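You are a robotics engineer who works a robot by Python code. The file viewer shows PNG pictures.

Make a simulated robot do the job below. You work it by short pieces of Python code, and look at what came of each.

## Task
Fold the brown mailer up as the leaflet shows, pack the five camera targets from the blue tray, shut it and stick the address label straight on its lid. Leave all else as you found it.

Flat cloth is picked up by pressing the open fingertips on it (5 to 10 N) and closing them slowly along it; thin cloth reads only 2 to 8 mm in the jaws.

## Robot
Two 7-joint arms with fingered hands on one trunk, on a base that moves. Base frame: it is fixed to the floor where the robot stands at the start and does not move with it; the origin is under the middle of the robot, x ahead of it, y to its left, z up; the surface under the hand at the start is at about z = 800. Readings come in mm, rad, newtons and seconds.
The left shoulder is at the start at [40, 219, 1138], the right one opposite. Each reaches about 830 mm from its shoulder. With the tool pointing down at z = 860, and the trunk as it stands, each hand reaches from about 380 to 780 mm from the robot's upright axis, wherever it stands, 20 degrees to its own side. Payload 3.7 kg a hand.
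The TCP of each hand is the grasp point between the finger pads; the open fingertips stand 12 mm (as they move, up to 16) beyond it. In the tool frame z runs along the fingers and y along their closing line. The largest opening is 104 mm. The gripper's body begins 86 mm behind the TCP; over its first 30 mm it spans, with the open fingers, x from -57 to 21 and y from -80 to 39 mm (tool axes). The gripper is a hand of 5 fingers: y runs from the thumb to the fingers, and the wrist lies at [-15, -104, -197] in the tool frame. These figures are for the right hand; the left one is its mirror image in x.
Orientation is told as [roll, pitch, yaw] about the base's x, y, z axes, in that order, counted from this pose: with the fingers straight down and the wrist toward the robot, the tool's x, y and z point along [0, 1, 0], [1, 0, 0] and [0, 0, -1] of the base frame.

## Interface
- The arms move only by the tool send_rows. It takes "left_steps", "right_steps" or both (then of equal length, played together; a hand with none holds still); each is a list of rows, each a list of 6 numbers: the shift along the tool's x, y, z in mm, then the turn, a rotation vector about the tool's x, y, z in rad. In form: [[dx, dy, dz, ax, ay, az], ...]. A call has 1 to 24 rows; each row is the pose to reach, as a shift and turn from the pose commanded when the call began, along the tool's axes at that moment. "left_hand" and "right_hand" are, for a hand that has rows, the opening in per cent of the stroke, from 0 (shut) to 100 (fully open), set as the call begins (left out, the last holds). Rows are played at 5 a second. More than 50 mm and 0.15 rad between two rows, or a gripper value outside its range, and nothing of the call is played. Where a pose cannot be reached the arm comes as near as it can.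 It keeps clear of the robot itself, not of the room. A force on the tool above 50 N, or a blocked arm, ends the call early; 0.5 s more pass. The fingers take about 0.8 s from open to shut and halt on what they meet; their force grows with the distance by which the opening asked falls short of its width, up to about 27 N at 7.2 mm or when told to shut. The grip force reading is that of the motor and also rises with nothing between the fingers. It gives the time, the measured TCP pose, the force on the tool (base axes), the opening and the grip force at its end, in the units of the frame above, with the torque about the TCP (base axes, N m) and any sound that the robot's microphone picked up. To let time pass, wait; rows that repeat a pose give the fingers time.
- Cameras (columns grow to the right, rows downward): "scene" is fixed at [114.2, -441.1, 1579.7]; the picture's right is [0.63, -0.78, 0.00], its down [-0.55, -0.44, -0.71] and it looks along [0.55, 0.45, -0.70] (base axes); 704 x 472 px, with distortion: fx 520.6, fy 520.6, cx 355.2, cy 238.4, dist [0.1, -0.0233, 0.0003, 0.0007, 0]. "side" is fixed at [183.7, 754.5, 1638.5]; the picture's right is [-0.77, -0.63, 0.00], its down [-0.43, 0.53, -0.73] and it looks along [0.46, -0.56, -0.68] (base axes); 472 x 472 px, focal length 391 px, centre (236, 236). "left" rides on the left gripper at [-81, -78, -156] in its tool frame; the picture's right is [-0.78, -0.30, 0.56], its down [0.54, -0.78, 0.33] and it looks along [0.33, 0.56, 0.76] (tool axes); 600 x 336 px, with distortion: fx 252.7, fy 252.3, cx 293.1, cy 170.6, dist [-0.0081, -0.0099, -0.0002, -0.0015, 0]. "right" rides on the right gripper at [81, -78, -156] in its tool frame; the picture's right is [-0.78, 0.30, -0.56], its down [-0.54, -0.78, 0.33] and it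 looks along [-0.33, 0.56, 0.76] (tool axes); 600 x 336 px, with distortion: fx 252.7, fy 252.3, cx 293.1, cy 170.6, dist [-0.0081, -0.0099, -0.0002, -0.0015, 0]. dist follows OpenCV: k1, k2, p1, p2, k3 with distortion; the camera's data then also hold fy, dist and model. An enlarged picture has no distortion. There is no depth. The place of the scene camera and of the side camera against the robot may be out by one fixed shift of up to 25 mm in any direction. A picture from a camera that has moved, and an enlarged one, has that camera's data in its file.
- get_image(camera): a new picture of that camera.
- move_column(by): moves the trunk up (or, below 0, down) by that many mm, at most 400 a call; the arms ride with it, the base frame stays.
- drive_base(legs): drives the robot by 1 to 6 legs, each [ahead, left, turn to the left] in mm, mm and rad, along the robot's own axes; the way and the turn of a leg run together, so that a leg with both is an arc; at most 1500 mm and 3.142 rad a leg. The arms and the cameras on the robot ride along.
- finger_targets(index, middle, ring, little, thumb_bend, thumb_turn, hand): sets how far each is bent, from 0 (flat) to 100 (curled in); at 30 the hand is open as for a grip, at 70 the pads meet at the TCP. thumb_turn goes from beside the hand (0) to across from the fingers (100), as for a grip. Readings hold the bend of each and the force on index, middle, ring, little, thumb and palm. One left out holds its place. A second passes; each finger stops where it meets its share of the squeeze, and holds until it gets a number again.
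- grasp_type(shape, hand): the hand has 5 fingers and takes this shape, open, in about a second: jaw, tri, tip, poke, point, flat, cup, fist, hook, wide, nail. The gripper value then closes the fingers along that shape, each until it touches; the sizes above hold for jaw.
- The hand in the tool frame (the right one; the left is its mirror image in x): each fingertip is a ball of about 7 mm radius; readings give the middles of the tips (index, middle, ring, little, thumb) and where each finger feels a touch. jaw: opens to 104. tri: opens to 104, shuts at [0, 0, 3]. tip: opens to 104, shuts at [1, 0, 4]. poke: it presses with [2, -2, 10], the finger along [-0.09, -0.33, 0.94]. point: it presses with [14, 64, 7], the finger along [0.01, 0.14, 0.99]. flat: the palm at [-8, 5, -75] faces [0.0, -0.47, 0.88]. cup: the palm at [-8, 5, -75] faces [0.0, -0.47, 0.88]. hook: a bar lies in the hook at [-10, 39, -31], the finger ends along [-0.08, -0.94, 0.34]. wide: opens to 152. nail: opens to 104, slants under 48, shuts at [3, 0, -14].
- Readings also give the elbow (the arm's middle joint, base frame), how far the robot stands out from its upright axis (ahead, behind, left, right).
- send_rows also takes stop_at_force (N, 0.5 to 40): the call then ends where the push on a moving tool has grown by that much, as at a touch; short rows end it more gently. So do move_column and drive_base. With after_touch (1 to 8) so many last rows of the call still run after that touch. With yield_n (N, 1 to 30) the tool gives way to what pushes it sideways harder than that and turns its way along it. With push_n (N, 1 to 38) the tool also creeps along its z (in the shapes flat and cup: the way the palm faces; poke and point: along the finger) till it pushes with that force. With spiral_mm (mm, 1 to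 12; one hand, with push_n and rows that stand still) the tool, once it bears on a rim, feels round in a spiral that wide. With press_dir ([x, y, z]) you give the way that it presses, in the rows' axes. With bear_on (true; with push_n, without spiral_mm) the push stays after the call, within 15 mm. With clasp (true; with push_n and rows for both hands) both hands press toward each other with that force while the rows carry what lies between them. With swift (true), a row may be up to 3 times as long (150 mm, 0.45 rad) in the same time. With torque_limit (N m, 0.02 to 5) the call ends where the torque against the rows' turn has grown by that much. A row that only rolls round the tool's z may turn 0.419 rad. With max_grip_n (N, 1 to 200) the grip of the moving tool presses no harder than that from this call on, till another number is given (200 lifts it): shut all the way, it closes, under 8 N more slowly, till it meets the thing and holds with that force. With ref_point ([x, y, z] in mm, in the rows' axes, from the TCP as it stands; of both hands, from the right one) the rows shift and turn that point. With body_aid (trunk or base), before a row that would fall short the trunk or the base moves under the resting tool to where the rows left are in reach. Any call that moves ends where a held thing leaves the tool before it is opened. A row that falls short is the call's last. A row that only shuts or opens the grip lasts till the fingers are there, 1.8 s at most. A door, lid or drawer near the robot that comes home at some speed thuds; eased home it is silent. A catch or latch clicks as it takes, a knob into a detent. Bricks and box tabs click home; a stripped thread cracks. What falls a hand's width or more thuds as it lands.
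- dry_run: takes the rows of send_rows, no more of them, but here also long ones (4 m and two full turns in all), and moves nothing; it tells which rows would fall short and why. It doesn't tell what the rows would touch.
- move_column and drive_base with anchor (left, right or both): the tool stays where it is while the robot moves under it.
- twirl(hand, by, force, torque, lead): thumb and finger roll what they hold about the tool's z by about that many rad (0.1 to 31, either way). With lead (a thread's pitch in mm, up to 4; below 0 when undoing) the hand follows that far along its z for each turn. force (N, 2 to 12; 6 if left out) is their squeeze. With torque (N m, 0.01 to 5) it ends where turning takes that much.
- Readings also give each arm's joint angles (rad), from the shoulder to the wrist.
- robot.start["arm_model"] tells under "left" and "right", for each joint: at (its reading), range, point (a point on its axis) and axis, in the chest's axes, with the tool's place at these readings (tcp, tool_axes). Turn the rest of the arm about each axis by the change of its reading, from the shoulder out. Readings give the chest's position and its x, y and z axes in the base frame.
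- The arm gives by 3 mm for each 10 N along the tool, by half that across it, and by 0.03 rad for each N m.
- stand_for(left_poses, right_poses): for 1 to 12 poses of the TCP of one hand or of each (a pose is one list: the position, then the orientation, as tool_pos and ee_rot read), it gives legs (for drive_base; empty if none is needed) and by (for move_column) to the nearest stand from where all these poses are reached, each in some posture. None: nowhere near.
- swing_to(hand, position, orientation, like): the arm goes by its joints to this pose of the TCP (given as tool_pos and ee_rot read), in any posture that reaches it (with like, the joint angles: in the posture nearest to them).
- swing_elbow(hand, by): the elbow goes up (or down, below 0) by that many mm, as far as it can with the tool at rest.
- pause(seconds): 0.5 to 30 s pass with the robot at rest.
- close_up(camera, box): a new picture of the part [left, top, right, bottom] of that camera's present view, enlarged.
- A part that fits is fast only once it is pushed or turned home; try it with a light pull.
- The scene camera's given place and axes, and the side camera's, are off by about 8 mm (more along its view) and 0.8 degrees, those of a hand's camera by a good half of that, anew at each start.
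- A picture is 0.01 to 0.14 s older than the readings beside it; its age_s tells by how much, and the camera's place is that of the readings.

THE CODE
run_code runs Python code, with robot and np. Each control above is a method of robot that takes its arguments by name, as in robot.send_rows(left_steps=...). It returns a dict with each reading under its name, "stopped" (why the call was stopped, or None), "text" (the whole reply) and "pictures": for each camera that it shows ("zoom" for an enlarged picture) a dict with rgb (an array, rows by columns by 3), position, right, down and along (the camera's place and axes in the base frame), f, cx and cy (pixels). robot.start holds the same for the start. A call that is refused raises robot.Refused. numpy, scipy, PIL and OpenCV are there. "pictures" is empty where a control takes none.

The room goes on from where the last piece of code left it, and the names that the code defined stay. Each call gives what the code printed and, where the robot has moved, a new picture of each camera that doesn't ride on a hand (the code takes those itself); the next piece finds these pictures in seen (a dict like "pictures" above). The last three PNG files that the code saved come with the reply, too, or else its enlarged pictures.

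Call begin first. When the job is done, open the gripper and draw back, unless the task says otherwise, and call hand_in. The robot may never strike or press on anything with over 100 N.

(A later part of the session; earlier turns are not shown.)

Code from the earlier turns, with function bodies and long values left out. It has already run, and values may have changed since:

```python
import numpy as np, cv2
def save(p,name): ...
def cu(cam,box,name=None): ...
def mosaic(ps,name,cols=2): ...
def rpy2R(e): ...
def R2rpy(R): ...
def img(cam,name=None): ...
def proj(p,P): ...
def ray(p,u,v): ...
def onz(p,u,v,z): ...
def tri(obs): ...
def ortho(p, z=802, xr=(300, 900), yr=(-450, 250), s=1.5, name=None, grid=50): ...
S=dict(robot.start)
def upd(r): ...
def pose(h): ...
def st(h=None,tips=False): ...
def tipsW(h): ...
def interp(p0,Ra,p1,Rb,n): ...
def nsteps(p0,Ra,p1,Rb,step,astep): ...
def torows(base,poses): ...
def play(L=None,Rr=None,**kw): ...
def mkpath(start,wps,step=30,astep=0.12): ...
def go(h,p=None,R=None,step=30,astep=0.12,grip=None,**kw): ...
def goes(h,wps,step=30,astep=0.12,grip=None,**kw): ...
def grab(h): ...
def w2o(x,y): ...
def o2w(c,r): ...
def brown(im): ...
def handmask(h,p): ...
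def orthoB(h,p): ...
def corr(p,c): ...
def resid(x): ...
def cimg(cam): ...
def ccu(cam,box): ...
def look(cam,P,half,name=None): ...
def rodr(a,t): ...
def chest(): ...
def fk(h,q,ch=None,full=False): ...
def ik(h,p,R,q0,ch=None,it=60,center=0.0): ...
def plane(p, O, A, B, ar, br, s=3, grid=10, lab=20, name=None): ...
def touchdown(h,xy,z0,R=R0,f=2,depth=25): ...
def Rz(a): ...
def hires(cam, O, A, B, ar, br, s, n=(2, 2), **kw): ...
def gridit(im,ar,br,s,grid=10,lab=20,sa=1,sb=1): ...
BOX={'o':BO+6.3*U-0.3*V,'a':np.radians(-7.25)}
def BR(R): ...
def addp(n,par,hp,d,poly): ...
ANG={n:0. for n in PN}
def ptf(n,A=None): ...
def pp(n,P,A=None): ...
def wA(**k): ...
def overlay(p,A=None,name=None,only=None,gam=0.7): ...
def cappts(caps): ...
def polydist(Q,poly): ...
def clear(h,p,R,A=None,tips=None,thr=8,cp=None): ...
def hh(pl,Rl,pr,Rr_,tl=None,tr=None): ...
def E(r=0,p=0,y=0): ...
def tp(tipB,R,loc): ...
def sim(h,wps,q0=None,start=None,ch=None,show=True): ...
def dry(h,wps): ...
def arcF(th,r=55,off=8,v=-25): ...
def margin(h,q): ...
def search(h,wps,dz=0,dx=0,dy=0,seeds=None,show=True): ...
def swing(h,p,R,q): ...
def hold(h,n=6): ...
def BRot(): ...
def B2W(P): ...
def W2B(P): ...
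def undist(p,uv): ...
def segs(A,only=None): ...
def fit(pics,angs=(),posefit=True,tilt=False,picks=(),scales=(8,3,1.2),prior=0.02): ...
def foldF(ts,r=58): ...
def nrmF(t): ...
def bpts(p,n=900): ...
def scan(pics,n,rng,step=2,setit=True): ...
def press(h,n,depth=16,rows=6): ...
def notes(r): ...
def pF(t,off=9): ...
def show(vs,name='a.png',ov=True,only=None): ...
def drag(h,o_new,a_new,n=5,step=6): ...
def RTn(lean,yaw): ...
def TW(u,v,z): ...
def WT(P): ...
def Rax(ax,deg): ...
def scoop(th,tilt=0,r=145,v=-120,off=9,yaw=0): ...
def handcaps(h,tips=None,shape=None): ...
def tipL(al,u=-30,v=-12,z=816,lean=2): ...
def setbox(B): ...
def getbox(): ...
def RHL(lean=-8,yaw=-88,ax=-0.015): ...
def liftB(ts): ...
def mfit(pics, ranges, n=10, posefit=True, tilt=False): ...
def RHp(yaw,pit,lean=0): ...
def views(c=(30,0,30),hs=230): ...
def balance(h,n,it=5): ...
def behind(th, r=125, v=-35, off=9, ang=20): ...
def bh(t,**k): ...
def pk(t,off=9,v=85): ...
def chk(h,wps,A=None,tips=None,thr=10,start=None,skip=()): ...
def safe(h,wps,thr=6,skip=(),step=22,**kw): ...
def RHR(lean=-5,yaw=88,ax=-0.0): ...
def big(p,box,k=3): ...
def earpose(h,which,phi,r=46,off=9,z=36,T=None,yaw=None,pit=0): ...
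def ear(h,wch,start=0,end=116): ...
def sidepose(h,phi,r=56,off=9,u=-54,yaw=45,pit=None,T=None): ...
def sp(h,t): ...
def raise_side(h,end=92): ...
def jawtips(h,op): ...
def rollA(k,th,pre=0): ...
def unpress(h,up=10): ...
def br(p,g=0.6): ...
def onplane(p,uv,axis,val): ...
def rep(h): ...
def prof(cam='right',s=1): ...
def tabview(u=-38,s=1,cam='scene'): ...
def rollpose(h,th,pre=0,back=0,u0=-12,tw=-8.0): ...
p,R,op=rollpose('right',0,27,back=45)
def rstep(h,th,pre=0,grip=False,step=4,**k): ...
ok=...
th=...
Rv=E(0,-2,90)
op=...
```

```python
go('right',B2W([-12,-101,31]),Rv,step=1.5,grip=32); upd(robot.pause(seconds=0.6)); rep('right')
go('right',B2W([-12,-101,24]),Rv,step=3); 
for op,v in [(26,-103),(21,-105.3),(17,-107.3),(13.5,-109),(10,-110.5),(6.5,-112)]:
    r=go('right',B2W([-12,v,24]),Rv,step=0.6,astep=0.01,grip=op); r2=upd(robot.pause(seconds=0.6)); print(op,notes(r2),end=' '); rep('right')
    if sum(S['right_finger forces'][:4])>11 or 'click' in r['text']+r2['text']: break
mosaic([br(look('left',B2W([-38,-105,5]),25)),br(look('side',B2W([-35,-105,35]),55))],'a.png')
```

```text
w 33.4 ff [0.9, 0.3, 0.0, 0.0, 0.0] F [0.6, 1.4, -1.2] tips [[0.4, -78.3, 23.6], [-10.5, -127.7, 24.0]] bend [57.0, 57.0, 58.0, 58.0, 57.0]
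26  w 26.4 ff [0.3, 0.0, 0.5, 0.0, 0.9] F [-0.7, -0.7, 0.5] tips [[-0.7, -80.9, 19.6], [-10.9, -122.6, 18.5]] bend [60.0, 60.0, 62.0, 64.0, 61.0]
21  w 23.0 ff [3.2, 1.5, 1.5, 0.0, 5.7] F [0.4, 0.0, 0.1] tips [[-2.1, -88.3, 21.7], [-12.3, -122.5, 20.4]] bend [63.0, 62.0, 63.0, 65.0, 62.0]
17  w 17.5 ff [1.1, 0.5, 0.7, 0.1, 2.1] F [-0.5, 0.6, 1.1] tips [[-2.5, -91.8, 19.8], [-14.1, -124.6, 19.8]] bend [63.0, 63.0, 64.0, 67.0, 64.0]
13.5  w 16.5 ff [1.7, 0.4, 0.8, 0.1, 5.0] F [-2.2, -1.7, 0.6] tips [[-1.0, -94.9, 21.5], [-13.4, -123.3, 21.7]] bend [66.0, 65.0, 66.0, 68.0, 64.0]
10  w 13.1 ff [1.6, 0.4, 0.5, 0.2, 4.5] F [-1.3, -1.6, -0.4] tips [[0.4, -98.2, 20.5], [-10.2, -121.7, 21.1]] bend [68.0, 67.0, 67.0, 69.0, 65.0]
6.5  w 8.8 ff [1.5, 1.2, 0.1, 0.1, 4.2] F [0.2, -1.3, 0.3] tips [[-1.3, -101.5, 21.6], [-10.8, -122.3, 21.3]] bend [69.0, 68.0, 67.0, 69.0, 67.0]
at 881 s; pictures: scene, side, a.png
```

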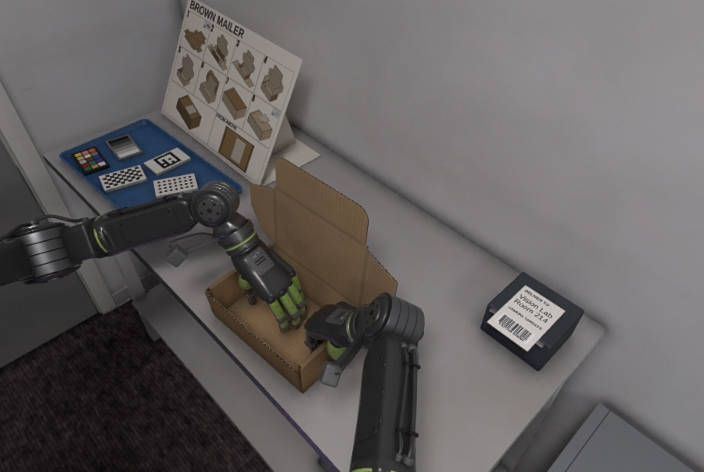

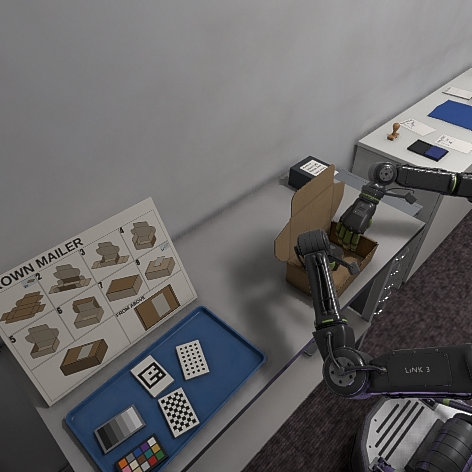

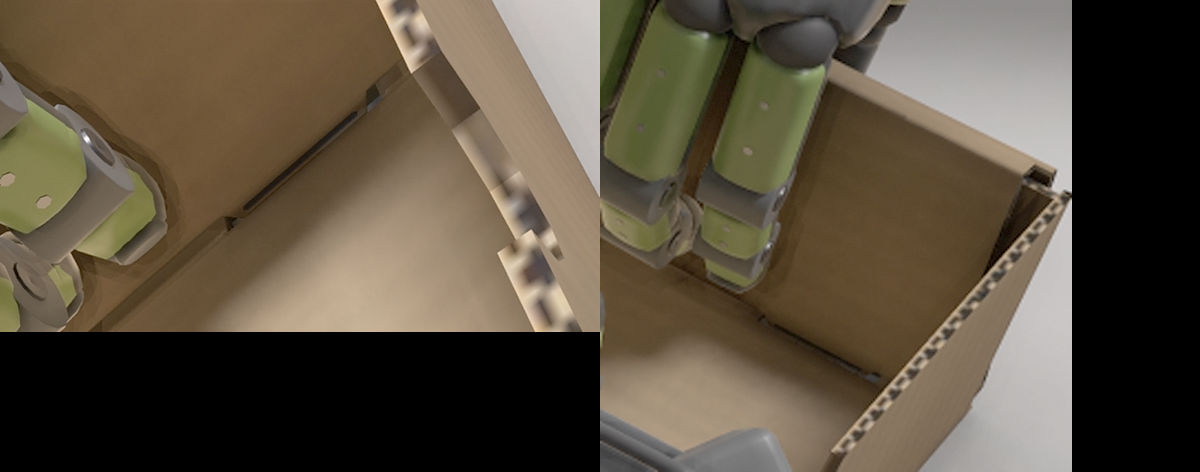

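```python
r=go('right',B2W([-12,-112.3,23]),Rv,step=0.6,grip=3.5); r2=upd(robot.pause(seconds=0.6)); print(notes(r2)); rep('right')
unpress('left',16); go('left',B2W([-8,38,150]),None,step=15)
safe('left',[(B2W([-70,70,175]),E(0,-20,-45))])
upd(robot.grasp_type(shape='poke',hand='left')); PKL=np.array(S['left_fingertips'])
vs=views((0,0,60),200); ANG.update(rollA('R',180)); fit(vs,[],scales=(2,1.2))
RP=E(0,-28,-10); w=(tp([-55,-110,86],RP,PKL[0]),RP)
print(hh(*w,*pose('right')),clear('left',*w,thr=10),dry('left',[(w[0]+[0,0,60],RP),w]),chk('left',[(w[0]+[0,0,60],RP),(w[0]+[0,0,6],RP)]))
```

```text
w 7.2 ff [6.1, 3.5, 1.7, 0.1, 13.2] F [2.3, -1.4, 1.1] tips [[-1.1, -103.0, 21.6], [-11.3, -122.3, 22.0]] bend [69.0, 69.0, 68.0, 69.0, 67.0]
  STOPPED stopped in row 2 (left hand): the held thing left the tool; the commanded pose is now the measured one
  fit o [471.6  -3.9 801. ] a -4.08 tilt [0. 0.] {} med 1.19 in 0.71
(10, 'm1', 'palm') {'FER:i3': 7, 'SR:i3': 5, 'PR:i3': 4, 'IR:i3': 4} every row is in reach {'PR': 10, 'IR': 10, 'hands': 12}
at 890 s; pictures: scene, side, a.png
```

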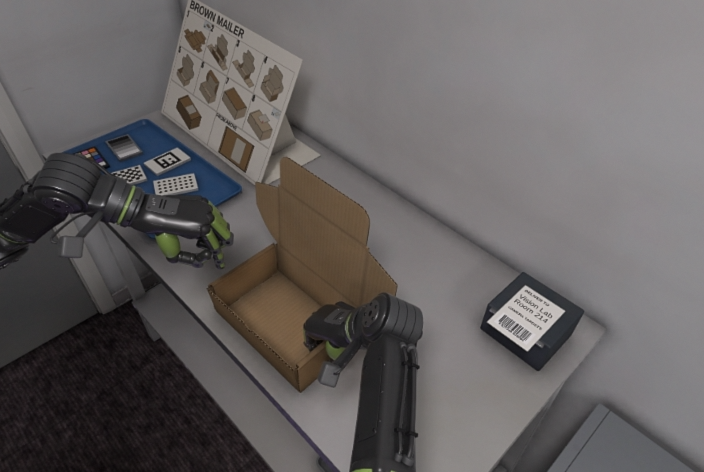

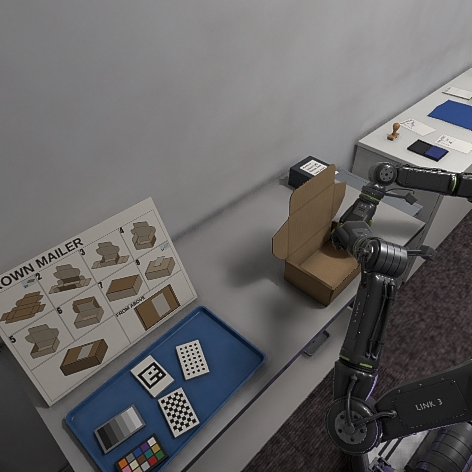

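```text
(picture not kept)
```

```python
RP=E(0,-31,-10); w=(tp([-56,-109,86],RP,PKL[0]),RP); print(hh(*w,*pose('right')))
go('right',pose('right')[0],E(0,-2,90),step=1,astep=0.02,grip=5.5); rep('right')
goes('left',[(w[0]+[0,0,60],RP),(w[0]+[0,0,6],RP)],step=15); go('left',w[0]+[0,0,6],RP); print(W2B(tipsW('left')[0]).round(1))
r=go('left',w[0]-[0,0,10],RP,step=1.5,stop_at_force=2); print(W2B(tipsW('left')[0]).round(1),S.get('left_touch'))
ims=[br(look('left',B2W([-70,-111,72]),14),0.5)]
for n in (6,11,15,18):
    r=upd(robot.send_rows(left_steps=[[0]*6]*6,push_n=n,press_dir=[float(x) for x in pose('left')[1].T@[0,0,-1]])); print(n,notes(r),W2B(tipsW('left')[0]).round(1),S['left_wrist_force'])
    if 'click' in r['text'] or W2B(tipsW('left')[0])[2]<77: break
ims+=[br(look('left',B2W([-70,-111,72]),14),0.5)]; rep('right')
mosaic(ims,'a.png')
```

```text
(13, 'm1', 'palm')
w 7.2 ff [3.2, 2.1, 1.5, 0.1, 6.9] F [-0.3, -0.1, 0.3] tips [[0.3, -103.2, 23.8], [-10.1, -122.5, 22.9]] bend [69.0, 69.0, 68.0, 70.0, 68.0]
[ -64.  -107.9   88. ]
  STOPPED stopped in row 8 (left hand): the force on the tool changed by as much as was asked; the commanded pose now lies on the row's line, as far along as the tool got
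[ -61.2 -108.3   82.3] [[-1.8, -1.7, 8.2], None, None, None, None]
6 heard: click, click [ -59.  -109.4   80.5] [0.1, 0.1, 8.4]
w 8.1 ff [3.7, 2.2, 1.1, 0.0, 6.7] F [0.7, 0.0, 0.6] tips [[1.0, -103.9, 22.3], [-11.9, -125.0, 21.5]] bend [69.0, 69.0, 68.0, 70.0, 67.0]
at 900 s; pictures: scene, side, a.png
```

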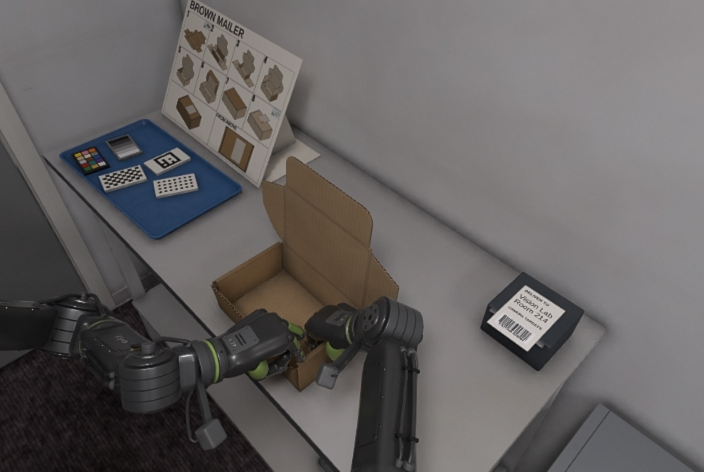

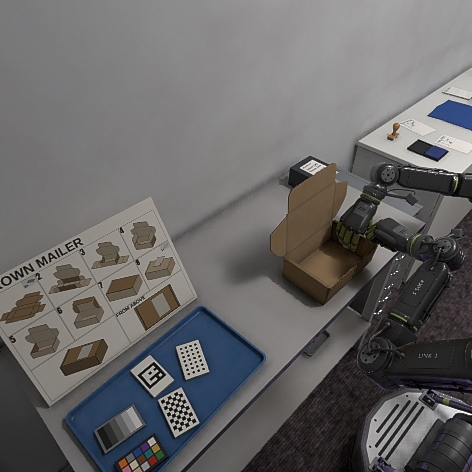

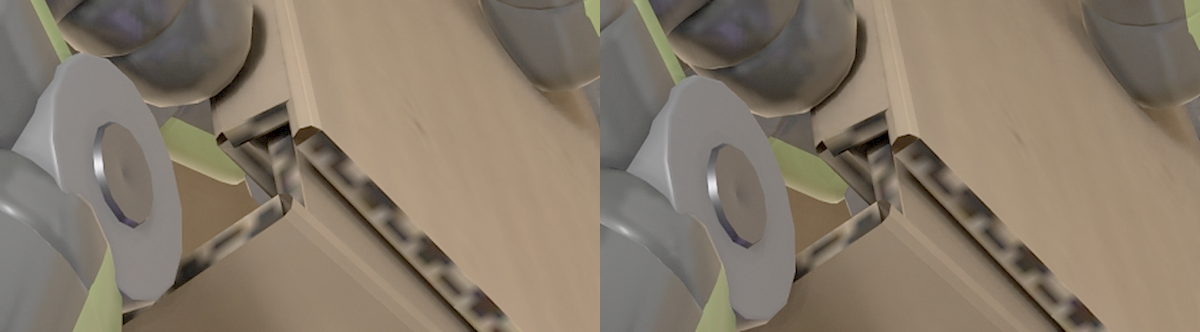

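```python
p,R=pose('left'); go('left',p+[0,0,12],R,step=3); go('left',p+[0,0,45],R,step=10)
r=go('right',grip=30); r=upd(robot.pause(seconds=0.8)); print(notes(r))
safe('left',[(B2W([-110,60,185]),E(0,-20,-45)),(np.array([400,260,1030.]),rpy2R([0,0,-0.3]))],thr=3)
go('right',pose('right')[0]+[0,0,110],None,step=15); go('right',B2W([-60,-290,180]),E(0,-10,60),step=20)
upd(robot.grasp_type(shape='jaw',hand='left'))
ANG.update(SR=89,PR=88,IR=93,FER=90,BER=90)
vs=views((0,0,60),180); fit(vs,['B','F']); fit(vs,['B','F','lid','SL','SR'],scales=(2,1.2)); print(WT(BOX['o']))
mosaic([br(look('scene',B2W([0,0,40]),110),0.7),br(look('side',B2W([0,0,40]),140),0.7)],'a.png')
ar=(-760,-300); br_=(-710,-420)
ims=[{'rgb':gridit(hires(c,[0,0,815],[0,-1,0],[-1,0,0],ar,br_,2,n=(2,2)),ar,br_,2,sa=-1,sb=-1)} for c in ('scene','side')]
mosaic(ims,'b.png',cols=1)
```

```text
>> heard: click, click

  fit o [477.   -6.1 801. ] a -6.36 tilt [0. 0.] {'B': np.float64(85.1), 'F': np.float64(84.2)} med 0.87 in 0.82
  fit o [476.7  -7.1 801. ] a -6.29 tilt [0. 0.] {'B': np.float64(84.6), 'F': np.float64(84.3), 'lid': np.float64(0.5), 'SL': np.float64(87.1), 'SR': np.float64(90.6)} med 0.71 in 0.85
[110.34818028   1.89501286 801.        ]
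at 916 s; pictures: scene, side, a.png, b.png
```

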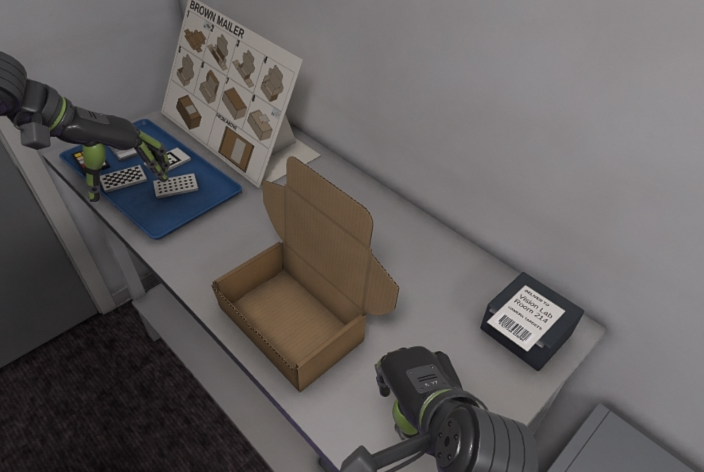

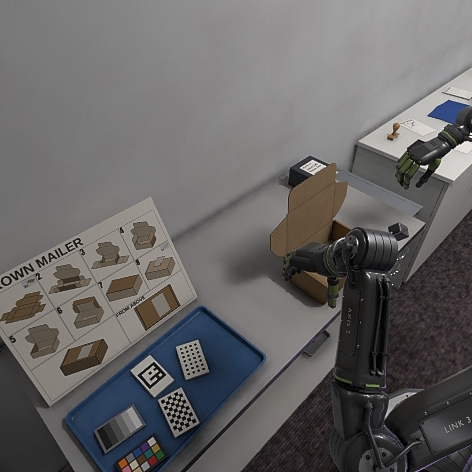

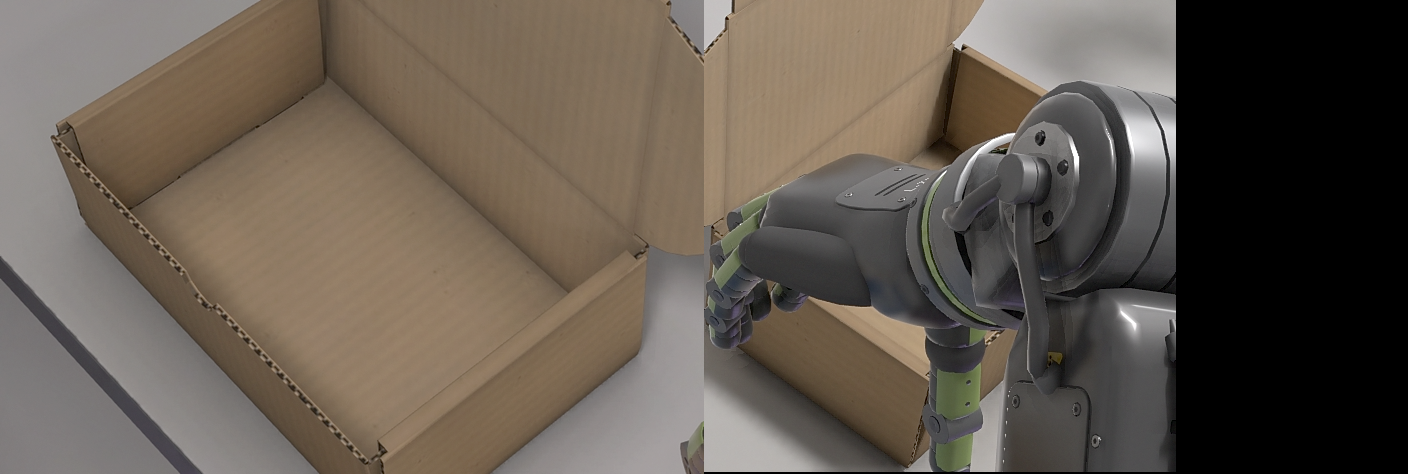

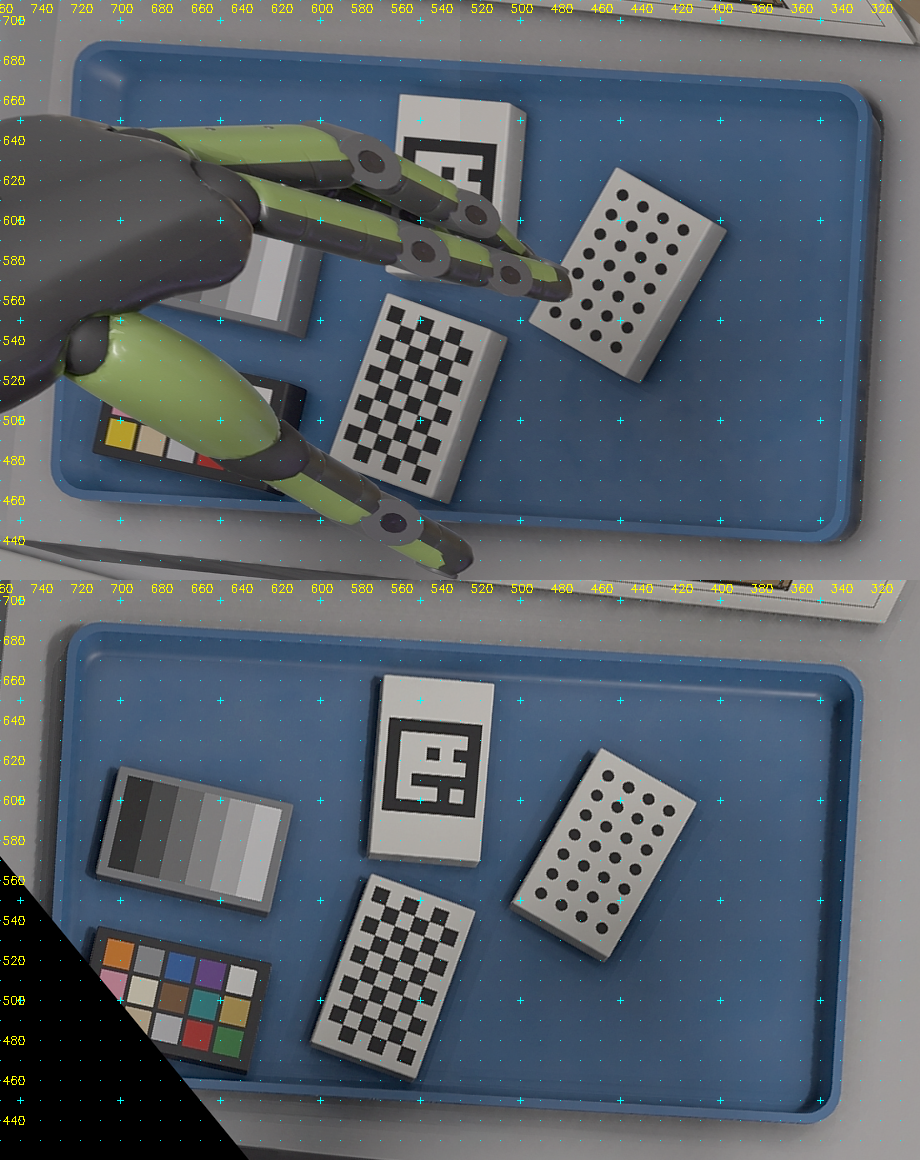

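```python
ps=cimg('scene'); print('door foot',[onz(ps,u,v,0).round() for u,v in [(0,372),(98,316),(140,300)]],'table corner',onz(ps,44,157,800).round())
go('left',B2W([-60,130,190]),E(0,-15,-75),step=30)
mosaic([br(look('left',B2W([0,-108,10]),55),0.6),br(look('scene',B2W([0,108,10]),55),0.6)],'a.png')
```

```text
door foot [array([ 112., 1010.,    0.]), array([426., 977.,   0.]), array([562., 928.,   0.])] table corner [445. 769. 800.]
at 919 s; pictures: scene, side, a.png
```

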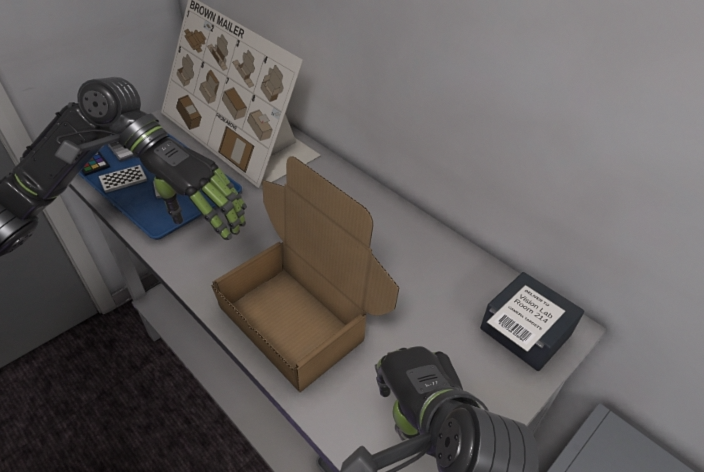

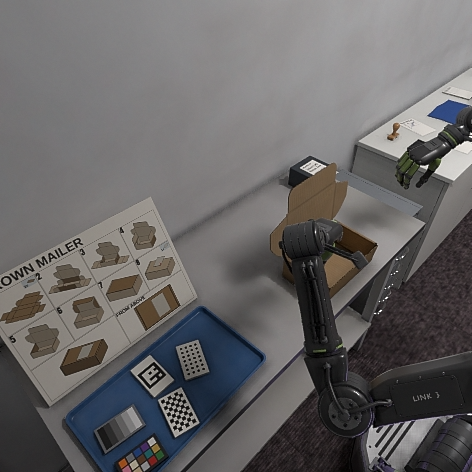

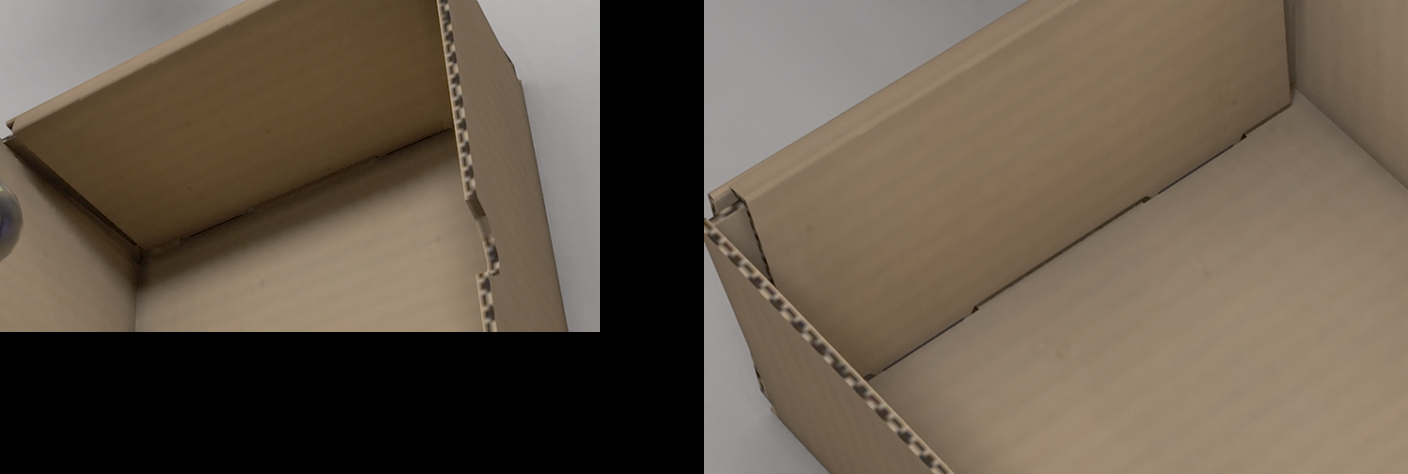

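```python
go('right',B2W([-190,-400,240]),E(0,-5,30),step=30); go('left',B2W([-110,170,230]),E(0,-5,-40),step=30)
upd(robot.drive_base(legs=[[15,175,0]])); print(S['robot x, y, heading'],S['stopped'])
TV_=[]
for p,e in [([520,640,960],[0.3,0.45,0.2]),([560,560,950],[0.1,0.35,-0.35])]:
    w=[(np.array(p,float),rpy2R(e))]; d=dry('left',w); print(d)
    goes('left',w,step=30); upd(robot.pause(seconds=0.5))
    ar=(-750,-380); br_=(-690,-440)
    TV_.append(dict(full=cimg('left'),z={k:look('left',[*c,810],55) for k,c in dict(dots=(573,452),chk=(511,556),aru=(615,538),gray=(580,656),col=(500,662)).items()}))
    TV_[-1]['im']={'rgb':gridit(hires('left',[0,0,810],[0,-1,0],[-1,0,0],ar,br_,2.2,n=(3,2)),ar,br_,2.2,sa=-1,sb=-1)}
mosaic([t['im'] for t in TV_],'a.png',cols=2)
```

```text
[-16.5, 179.0, -0.128] None
every row is in reach
every row is in reach
at 937 s; pictures: scene, side, a.png
```

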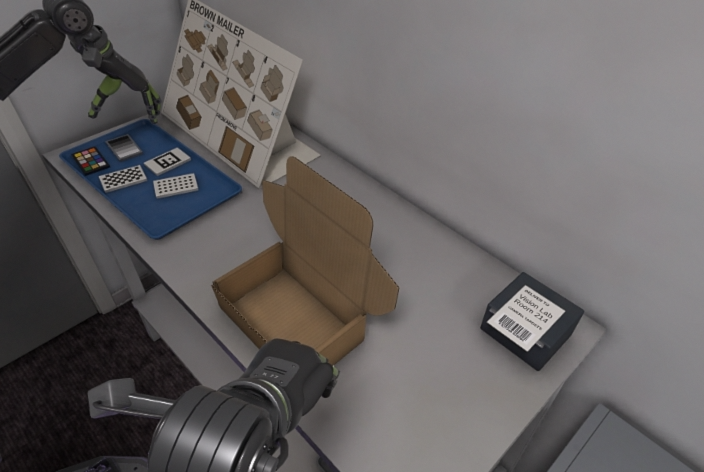

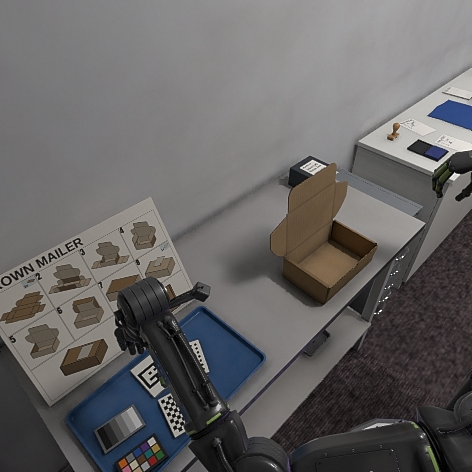

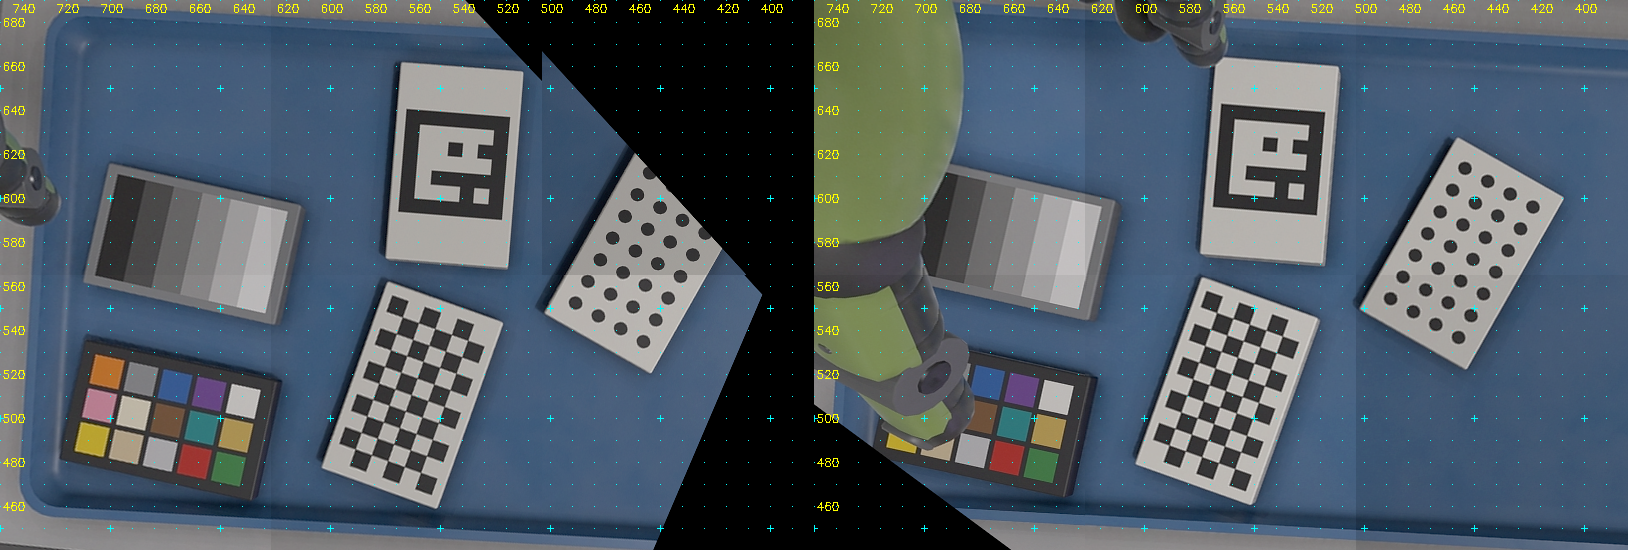

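```python
TG=dict(dots=(574,455.7,-119.6),chk=(511.3,562.5,-109.6),aru=(615.4,543.3,-94.5),gray=(579.8,662.3,-12.6),col=(500.3,671.8,-11.7))
go('left',[520,480,960],rpy2R([0,0,-1.2]),step=30)
upd(robot.grasp_type(shape='tri',hand='left')); go('left',grip=68,max_grip_n=10); upd(robot.pause(seconds=0.6)); print(S['left_fingertips'],S['left_grip_width'])
def hover(k,z=860):
    x,y,a=TG[k]; R=rpy2R([0,0,np.radians(a)]); T=np.array(S['left_fingertips']); off=np.array([(T[0,0]+T[1,0])/4+T[4,0]/2,((T[0,1]+T[1,1])/2+T[4,1])/2,0])
    return np.array([x,y,z])-R@off,R
for k in TG: print(k,dry('left',[hover(k,900),hover(k,814)]))
def pick(k,op=68):
    p,R=hover(k,900); goes('left',[(p,R)],step=30); p,R=hover(k,826); go('left',p,R,step=15); go('left',p,R)
    r=go('left',p-[0,0,16],R,step=1.5,stop_at_force=1.8); z=pose('left')[0][2]; print('touch z',z,S['left_finger forces'])
    if z>818: print('touched early'); return False
    go('left',np.r_[p[:2],z+0.7],R,step=1)
    r=upd(robot.send_rows(left_steps=[[0]*6]*5,left_hand=25,max_grip_n=9)); print(notes(r),'w',S['left_grip_width'],S['left_finger forces'],S['left_wrist_force'])
    r=go('left',pose('left')[0]+[0,0,15],R,step=3); r=go('left',pose('left')[0]+[0,0,30],R,step=8); print('w',S['left_grip_width'],S['left_finger forces'])
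    return 48<S['left_grip_width']<60
print(pick('dots'))
mosaic([br(look('left',pose('left')[0],60),0.7),br(look('scene',pose('left')[0],70),0.7)],'a.png')
```

```text
[[-9.4, 42.1, 3.4], [8.9, 41.2, 3.6], [24.5, -6.7, -54.5], [36.4, -8.9, -61.2], [-0.1, -42.8, 2.9]] 71.7
dots every row is in reach
chk every row is in reach
aru left hand would fall short: row 1, 2 (row 1: the arm is stretched; short by 26.0 mm and 0.087 rad; no clear posture reaches the last pose from here; it does with the base 100.0 mm ahead and 0.0 to the left; it does with the tool turned by [0.332, -0.401, 0.0] rad about the base axes; with body_aid the robot looks for a place from which the rows are in reach)
gray every row is in reach
col every row is in reach
  STOPPED stopped in row 11 (left hand): the force on the tool changed by as much as was asked; the commanded pose now lies on the row's line, as far along as the tool got
touch z 813.6 [0.0, 0.7, 0.0, 0.0, 0.1, 0.0]
 w 49.2 [3.6, 4.7, 0.0, 0.0, 8.3, 0.0] [-0.6, 0.7, 1.6]
w 41.3 [4.0, 4.1, 0.0, 0.0, 8.8, 0.1]
False
at 957 s; pictures: scene, side, a.png
```

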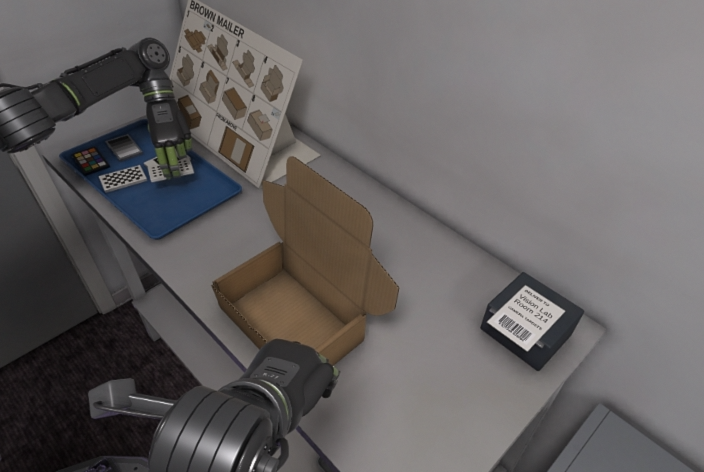

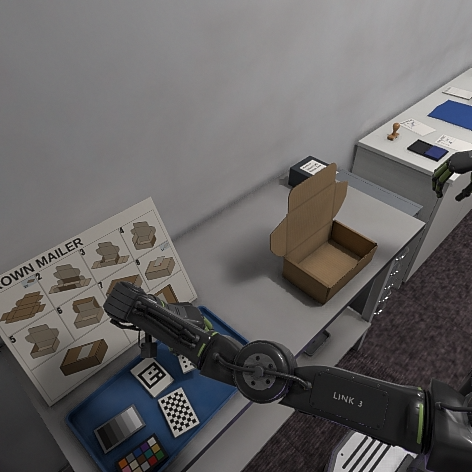

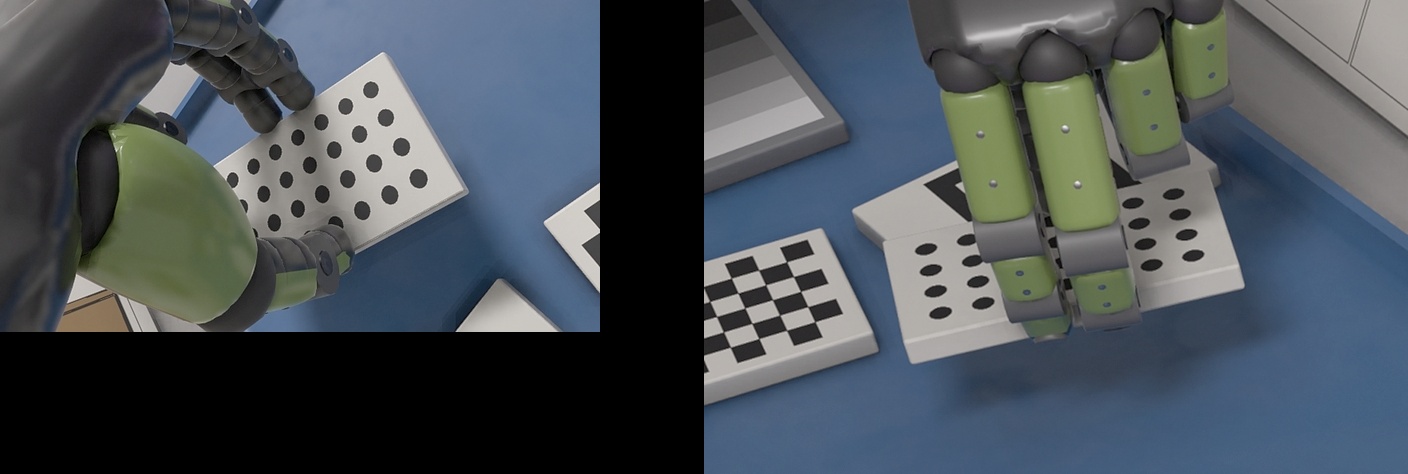

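```python
qa=look('left',pose('left')[0],60); qb=look('scene',pose('left')[0],70); p,R=pose('left')
for a,b in [((385,54),(910-704,346)),((466,189),(884-704,241))]:
    X,e=tri([(qa,*a),(qb,*b)]); print(X.round(1),((X-p)@R).round(1),np.round(e,1))
print(S['left_fingertips'],S.get('left_touch'),S['left_bend'])
r=upd(robot.pause(seconds=1)); print(S['left_grip_width'],S['left_finger forces'],S['left_wrist_force'])
```

```text
[526.2 455.3 853.2] [-43.4  24.1   8.6] [0.7 0.7]
[550.9 504.3 849. ] [-45.7 -30.7  12.4] [0.9 0.9]
[[-9.2, 27.5, 3.1], [8.0, 26.9, 3.6], [25.7, -3.7, -66.2], [36.4, -6.0, -71.0], [-1.1, -30.4, 2.8]] [[-8.8, 23.2, 5.1], [8.4, 21.5, 4.8], None, None, [4.4, -32.9, 10.7]] [54.0, 55.0, 100.0, 100.0, 54.0, 100.0]
41.5 [3.5, 4.3, 0.1, 0.0, 8.9, 0.0] [1.2, 0.2, -0.9]
at 958 s; pictures: scene, side, 1165_zoom.png, 1167_zoom.png
```

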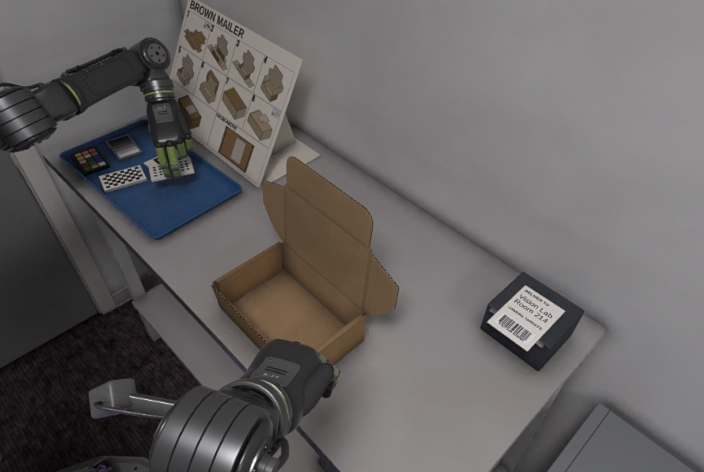

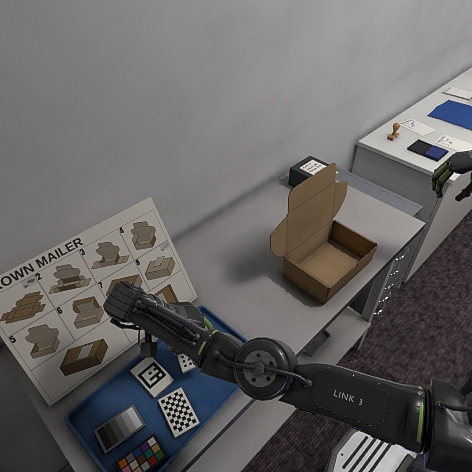

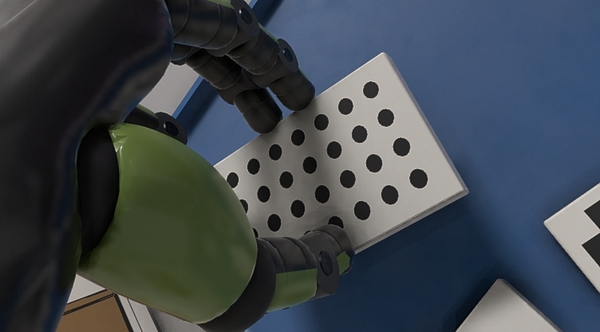

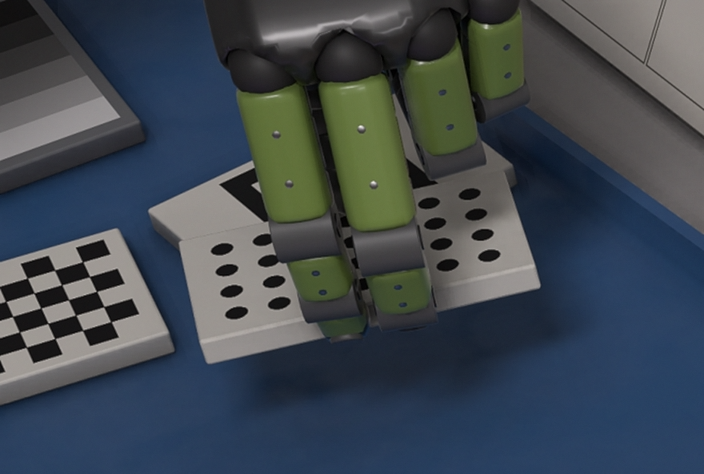

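```python
p,R=pose('left'); go('left',np.r_[p[:2],828],R,step=8); r=go('left',np.r_[p[:2],812],R,step=1.5,stop_at_force=1.8); print(pose('left')[0])
upd(robot.send_rows(left_steps=[[0]*6]*5,left_hand=68)); print(S['left_grip_width'])
def grasp_down(tilt=-0.014):
    upd(robot.send_rows(left_steps=[[0,0,0,tilt,0,0]]*6,push_n=3)); print('down',pose('left')[0],S['left_finger forces'])
    r=upd(robot.send_rows(left_steps=[[0]*6]*7,left_hand=25,max_grip_n=7,push_n=3)); print(notes(r),'closed',pose('left')[0],'w',S['left_grip_width'],S['left_finger forces'])
    p,R=pose('left'); go('left',p+[0,0,12],R,step=2); r=go('left',p+[0,0,30],R,step=6); print('w',S['left_grip_width'],S['left_finger forces'],S.get('left_touch'))
    return S['left_grip_width']
grasp_down()
mosaic([br(look('left',pose('left')[0],60),0.7),br(look('scene',pose('left')[0],70),0.7)],'a.png')
```

```text
>> left hand out of reach, approached as far as the arm can: row 5 (row 5: the arm is stretched; short by 4.0 mm and 0.0 rad)
[574.  453.5 821.4]
69.4
down [573.2 455.4 821.1] [0.0, 0.0, 0.0, 0.0, 0.1, 0.0]
 closed [573.2 455.1 821.4] w 36.7 [2.2, 3.7, 0.0, 0.1, 5.6, 0.0]
  STOPPED stopped in row 4 (left hand): the held thing left the tool; the commanded pose is now the measured one
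w 27.3 [0.0, 0.0, 0.1, 0.1, 0.1, 0.1] [[-12.4, 22.9, 12.2], [5.0, 24.3, 10.4], None, None, [5.1, -32.0, 10.6]]
at 969 s; pictures: scene, side, a.png
```

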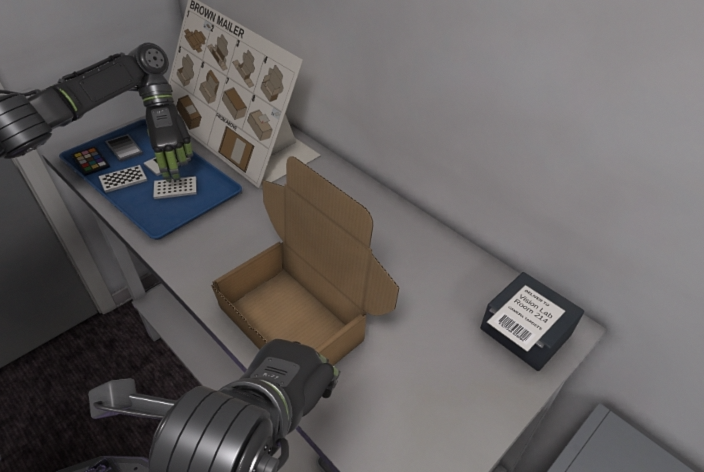

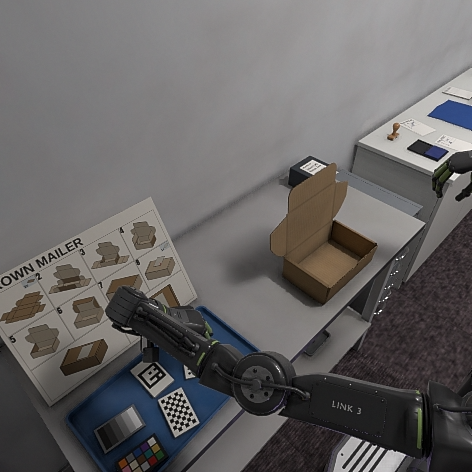

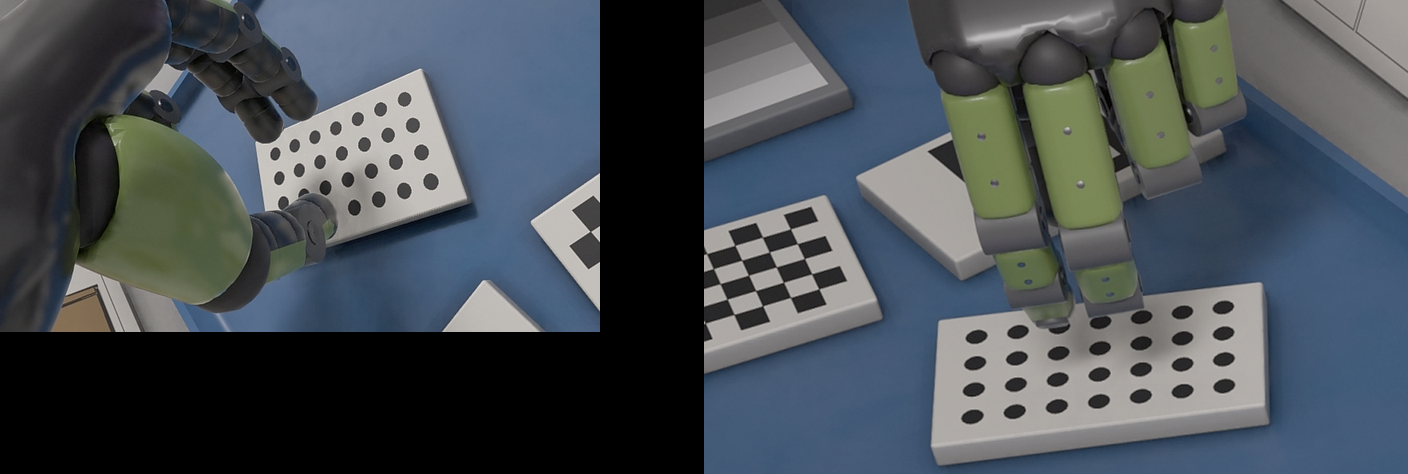

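```python
go('left',[500,480,940],rpy2R([0,0,-1.2]),step=20,grip=68)
upd(robot.drive_base(legs=[[45,80,0]])); print(S['robot x, y, heading'],S['stopped']); upd(robot.move_column(by=-40))
def findplate(p,x,y,a,z=810,dark=False):
    # refine a 90x55 rectangle on the plane z
    im=plane(p,[x,y,z],[1,0,0],[0,1,0],(-80,80),(-80,80),s=3,grid=0)['rgb'].astype(np.float32)
    m=cv2.GaussianBlur(((im[...,2]-im[...,0])/(im.sum(-1)+20)<0.06).astype(np.float32),(0,0),1.5); m[im.sum(-1)==0]=0.5
    best=None
    for da in np.arange(-16,16.1,1):
        K=np.zeros((361,361),np.float32)
        for e,val in [(5,-1),(0,0),(-0.01,1),(-5,0)]:
            cv2.fillPoly(K,[np.round(cv2.boxPoints(((180,180),((55+2*e)*3,(90+2*e)*3),a+da))*16).astype(np.int32)],val,shift=4)
        res=cv2.matchTemplate(m,K,cv2.TM_CCORR); _,mx,_,l=cv2.minMaxLoc(res)
        if best is None or mx>best[0]: best=(mx,x+(l[0]+180.5)/3-80,y+(l[1]+180.5)/3-80,a+da)
    return tuple(np.round(best[1:],1)),round(best[0])
goes('left',[(np.array([560,560,950.]),rpy2R([0.1,0.35,-0.35]))],step=30); upd(robot.pause(seconds=0.5))
for k in ('dots','chk','aru'):
    f,s=findplate(look('left',[*TG[k][:2],810],75),*TG[k]); print(k,TG[k],f,s)
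    if k=='dots': TG[k]=tuple(map(float,f))
print(S['left_fingertips'])
for k in TG: print(k,end=''); sim('left',[hover(k,812)])
for v in (36,-44): print(v,end=''); sim('left',[(B2W([10,v,14]),E(0,0,-90))])
```

```text
[37.1, 253.1, -0.121] None
dots (574, 455.7, -119.6) (np.float64(570.2), np.float64(452.2), np.float64(-126.6)) 10571
chk (511.3, 562.5, -109.6) (np.float64(512.1), np.float64(563.3), np.float64(-110.6)) 9965
aru (615.4, 543.3, -94.5) (np.float64(616.6), np.float64(543.5), np.float64(-94.5)) 9601
[[-9.1, 42.2, 3.9], [8.3, 43.7, 3.6], [25.0, -7.1, -54.9], [35.4, -8.7, -62.1], [-0.3, -44.3, 3.0]]
dots    [ 1.29  0.72 -1.22  1.05  1.94 -1.74 -1.73] 0.0 0.0 elbow [ 369.  627. 1003.]
chk    [ 1.06  1.12 -1.01  1.36  1.99 -1.63 -1.57] 0.0 0.0 elbow [ 275.  724. 1000.]
aru    [ 1.21  0.82 -0.99  0.88  1.83 -1.62 -1.51] 0.0 0.0 elbow [346. 657. 994.]
gray    [ 0.76  1.41 -0.83  1.62  1.39 -0.87  0.1 ] 0.0 0.0 elbow [ 196.  766. 1027.]
col    [ 0.65  1.73 -0.95  1.89  1.47 -0.62  0.21] 0.0 0.0 elbow [ 132.  780. 1099.]
36    [ 1.29 -0.03 -1.3   1.14  1.5  -1.11 -0.5 ] 0.0 0.0 elbow [402. 398. 984.]
-44    [ 1.34 -0.32 -1.32  0.75  1.53 -1.08 -0.6 ] 0.0 0.0 elbow [ 373.  311. 1003.]
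at 976 s; pictures: scene, side, 1188_zoom.png, 1190_zoom.png, 1192_zoom.png
```

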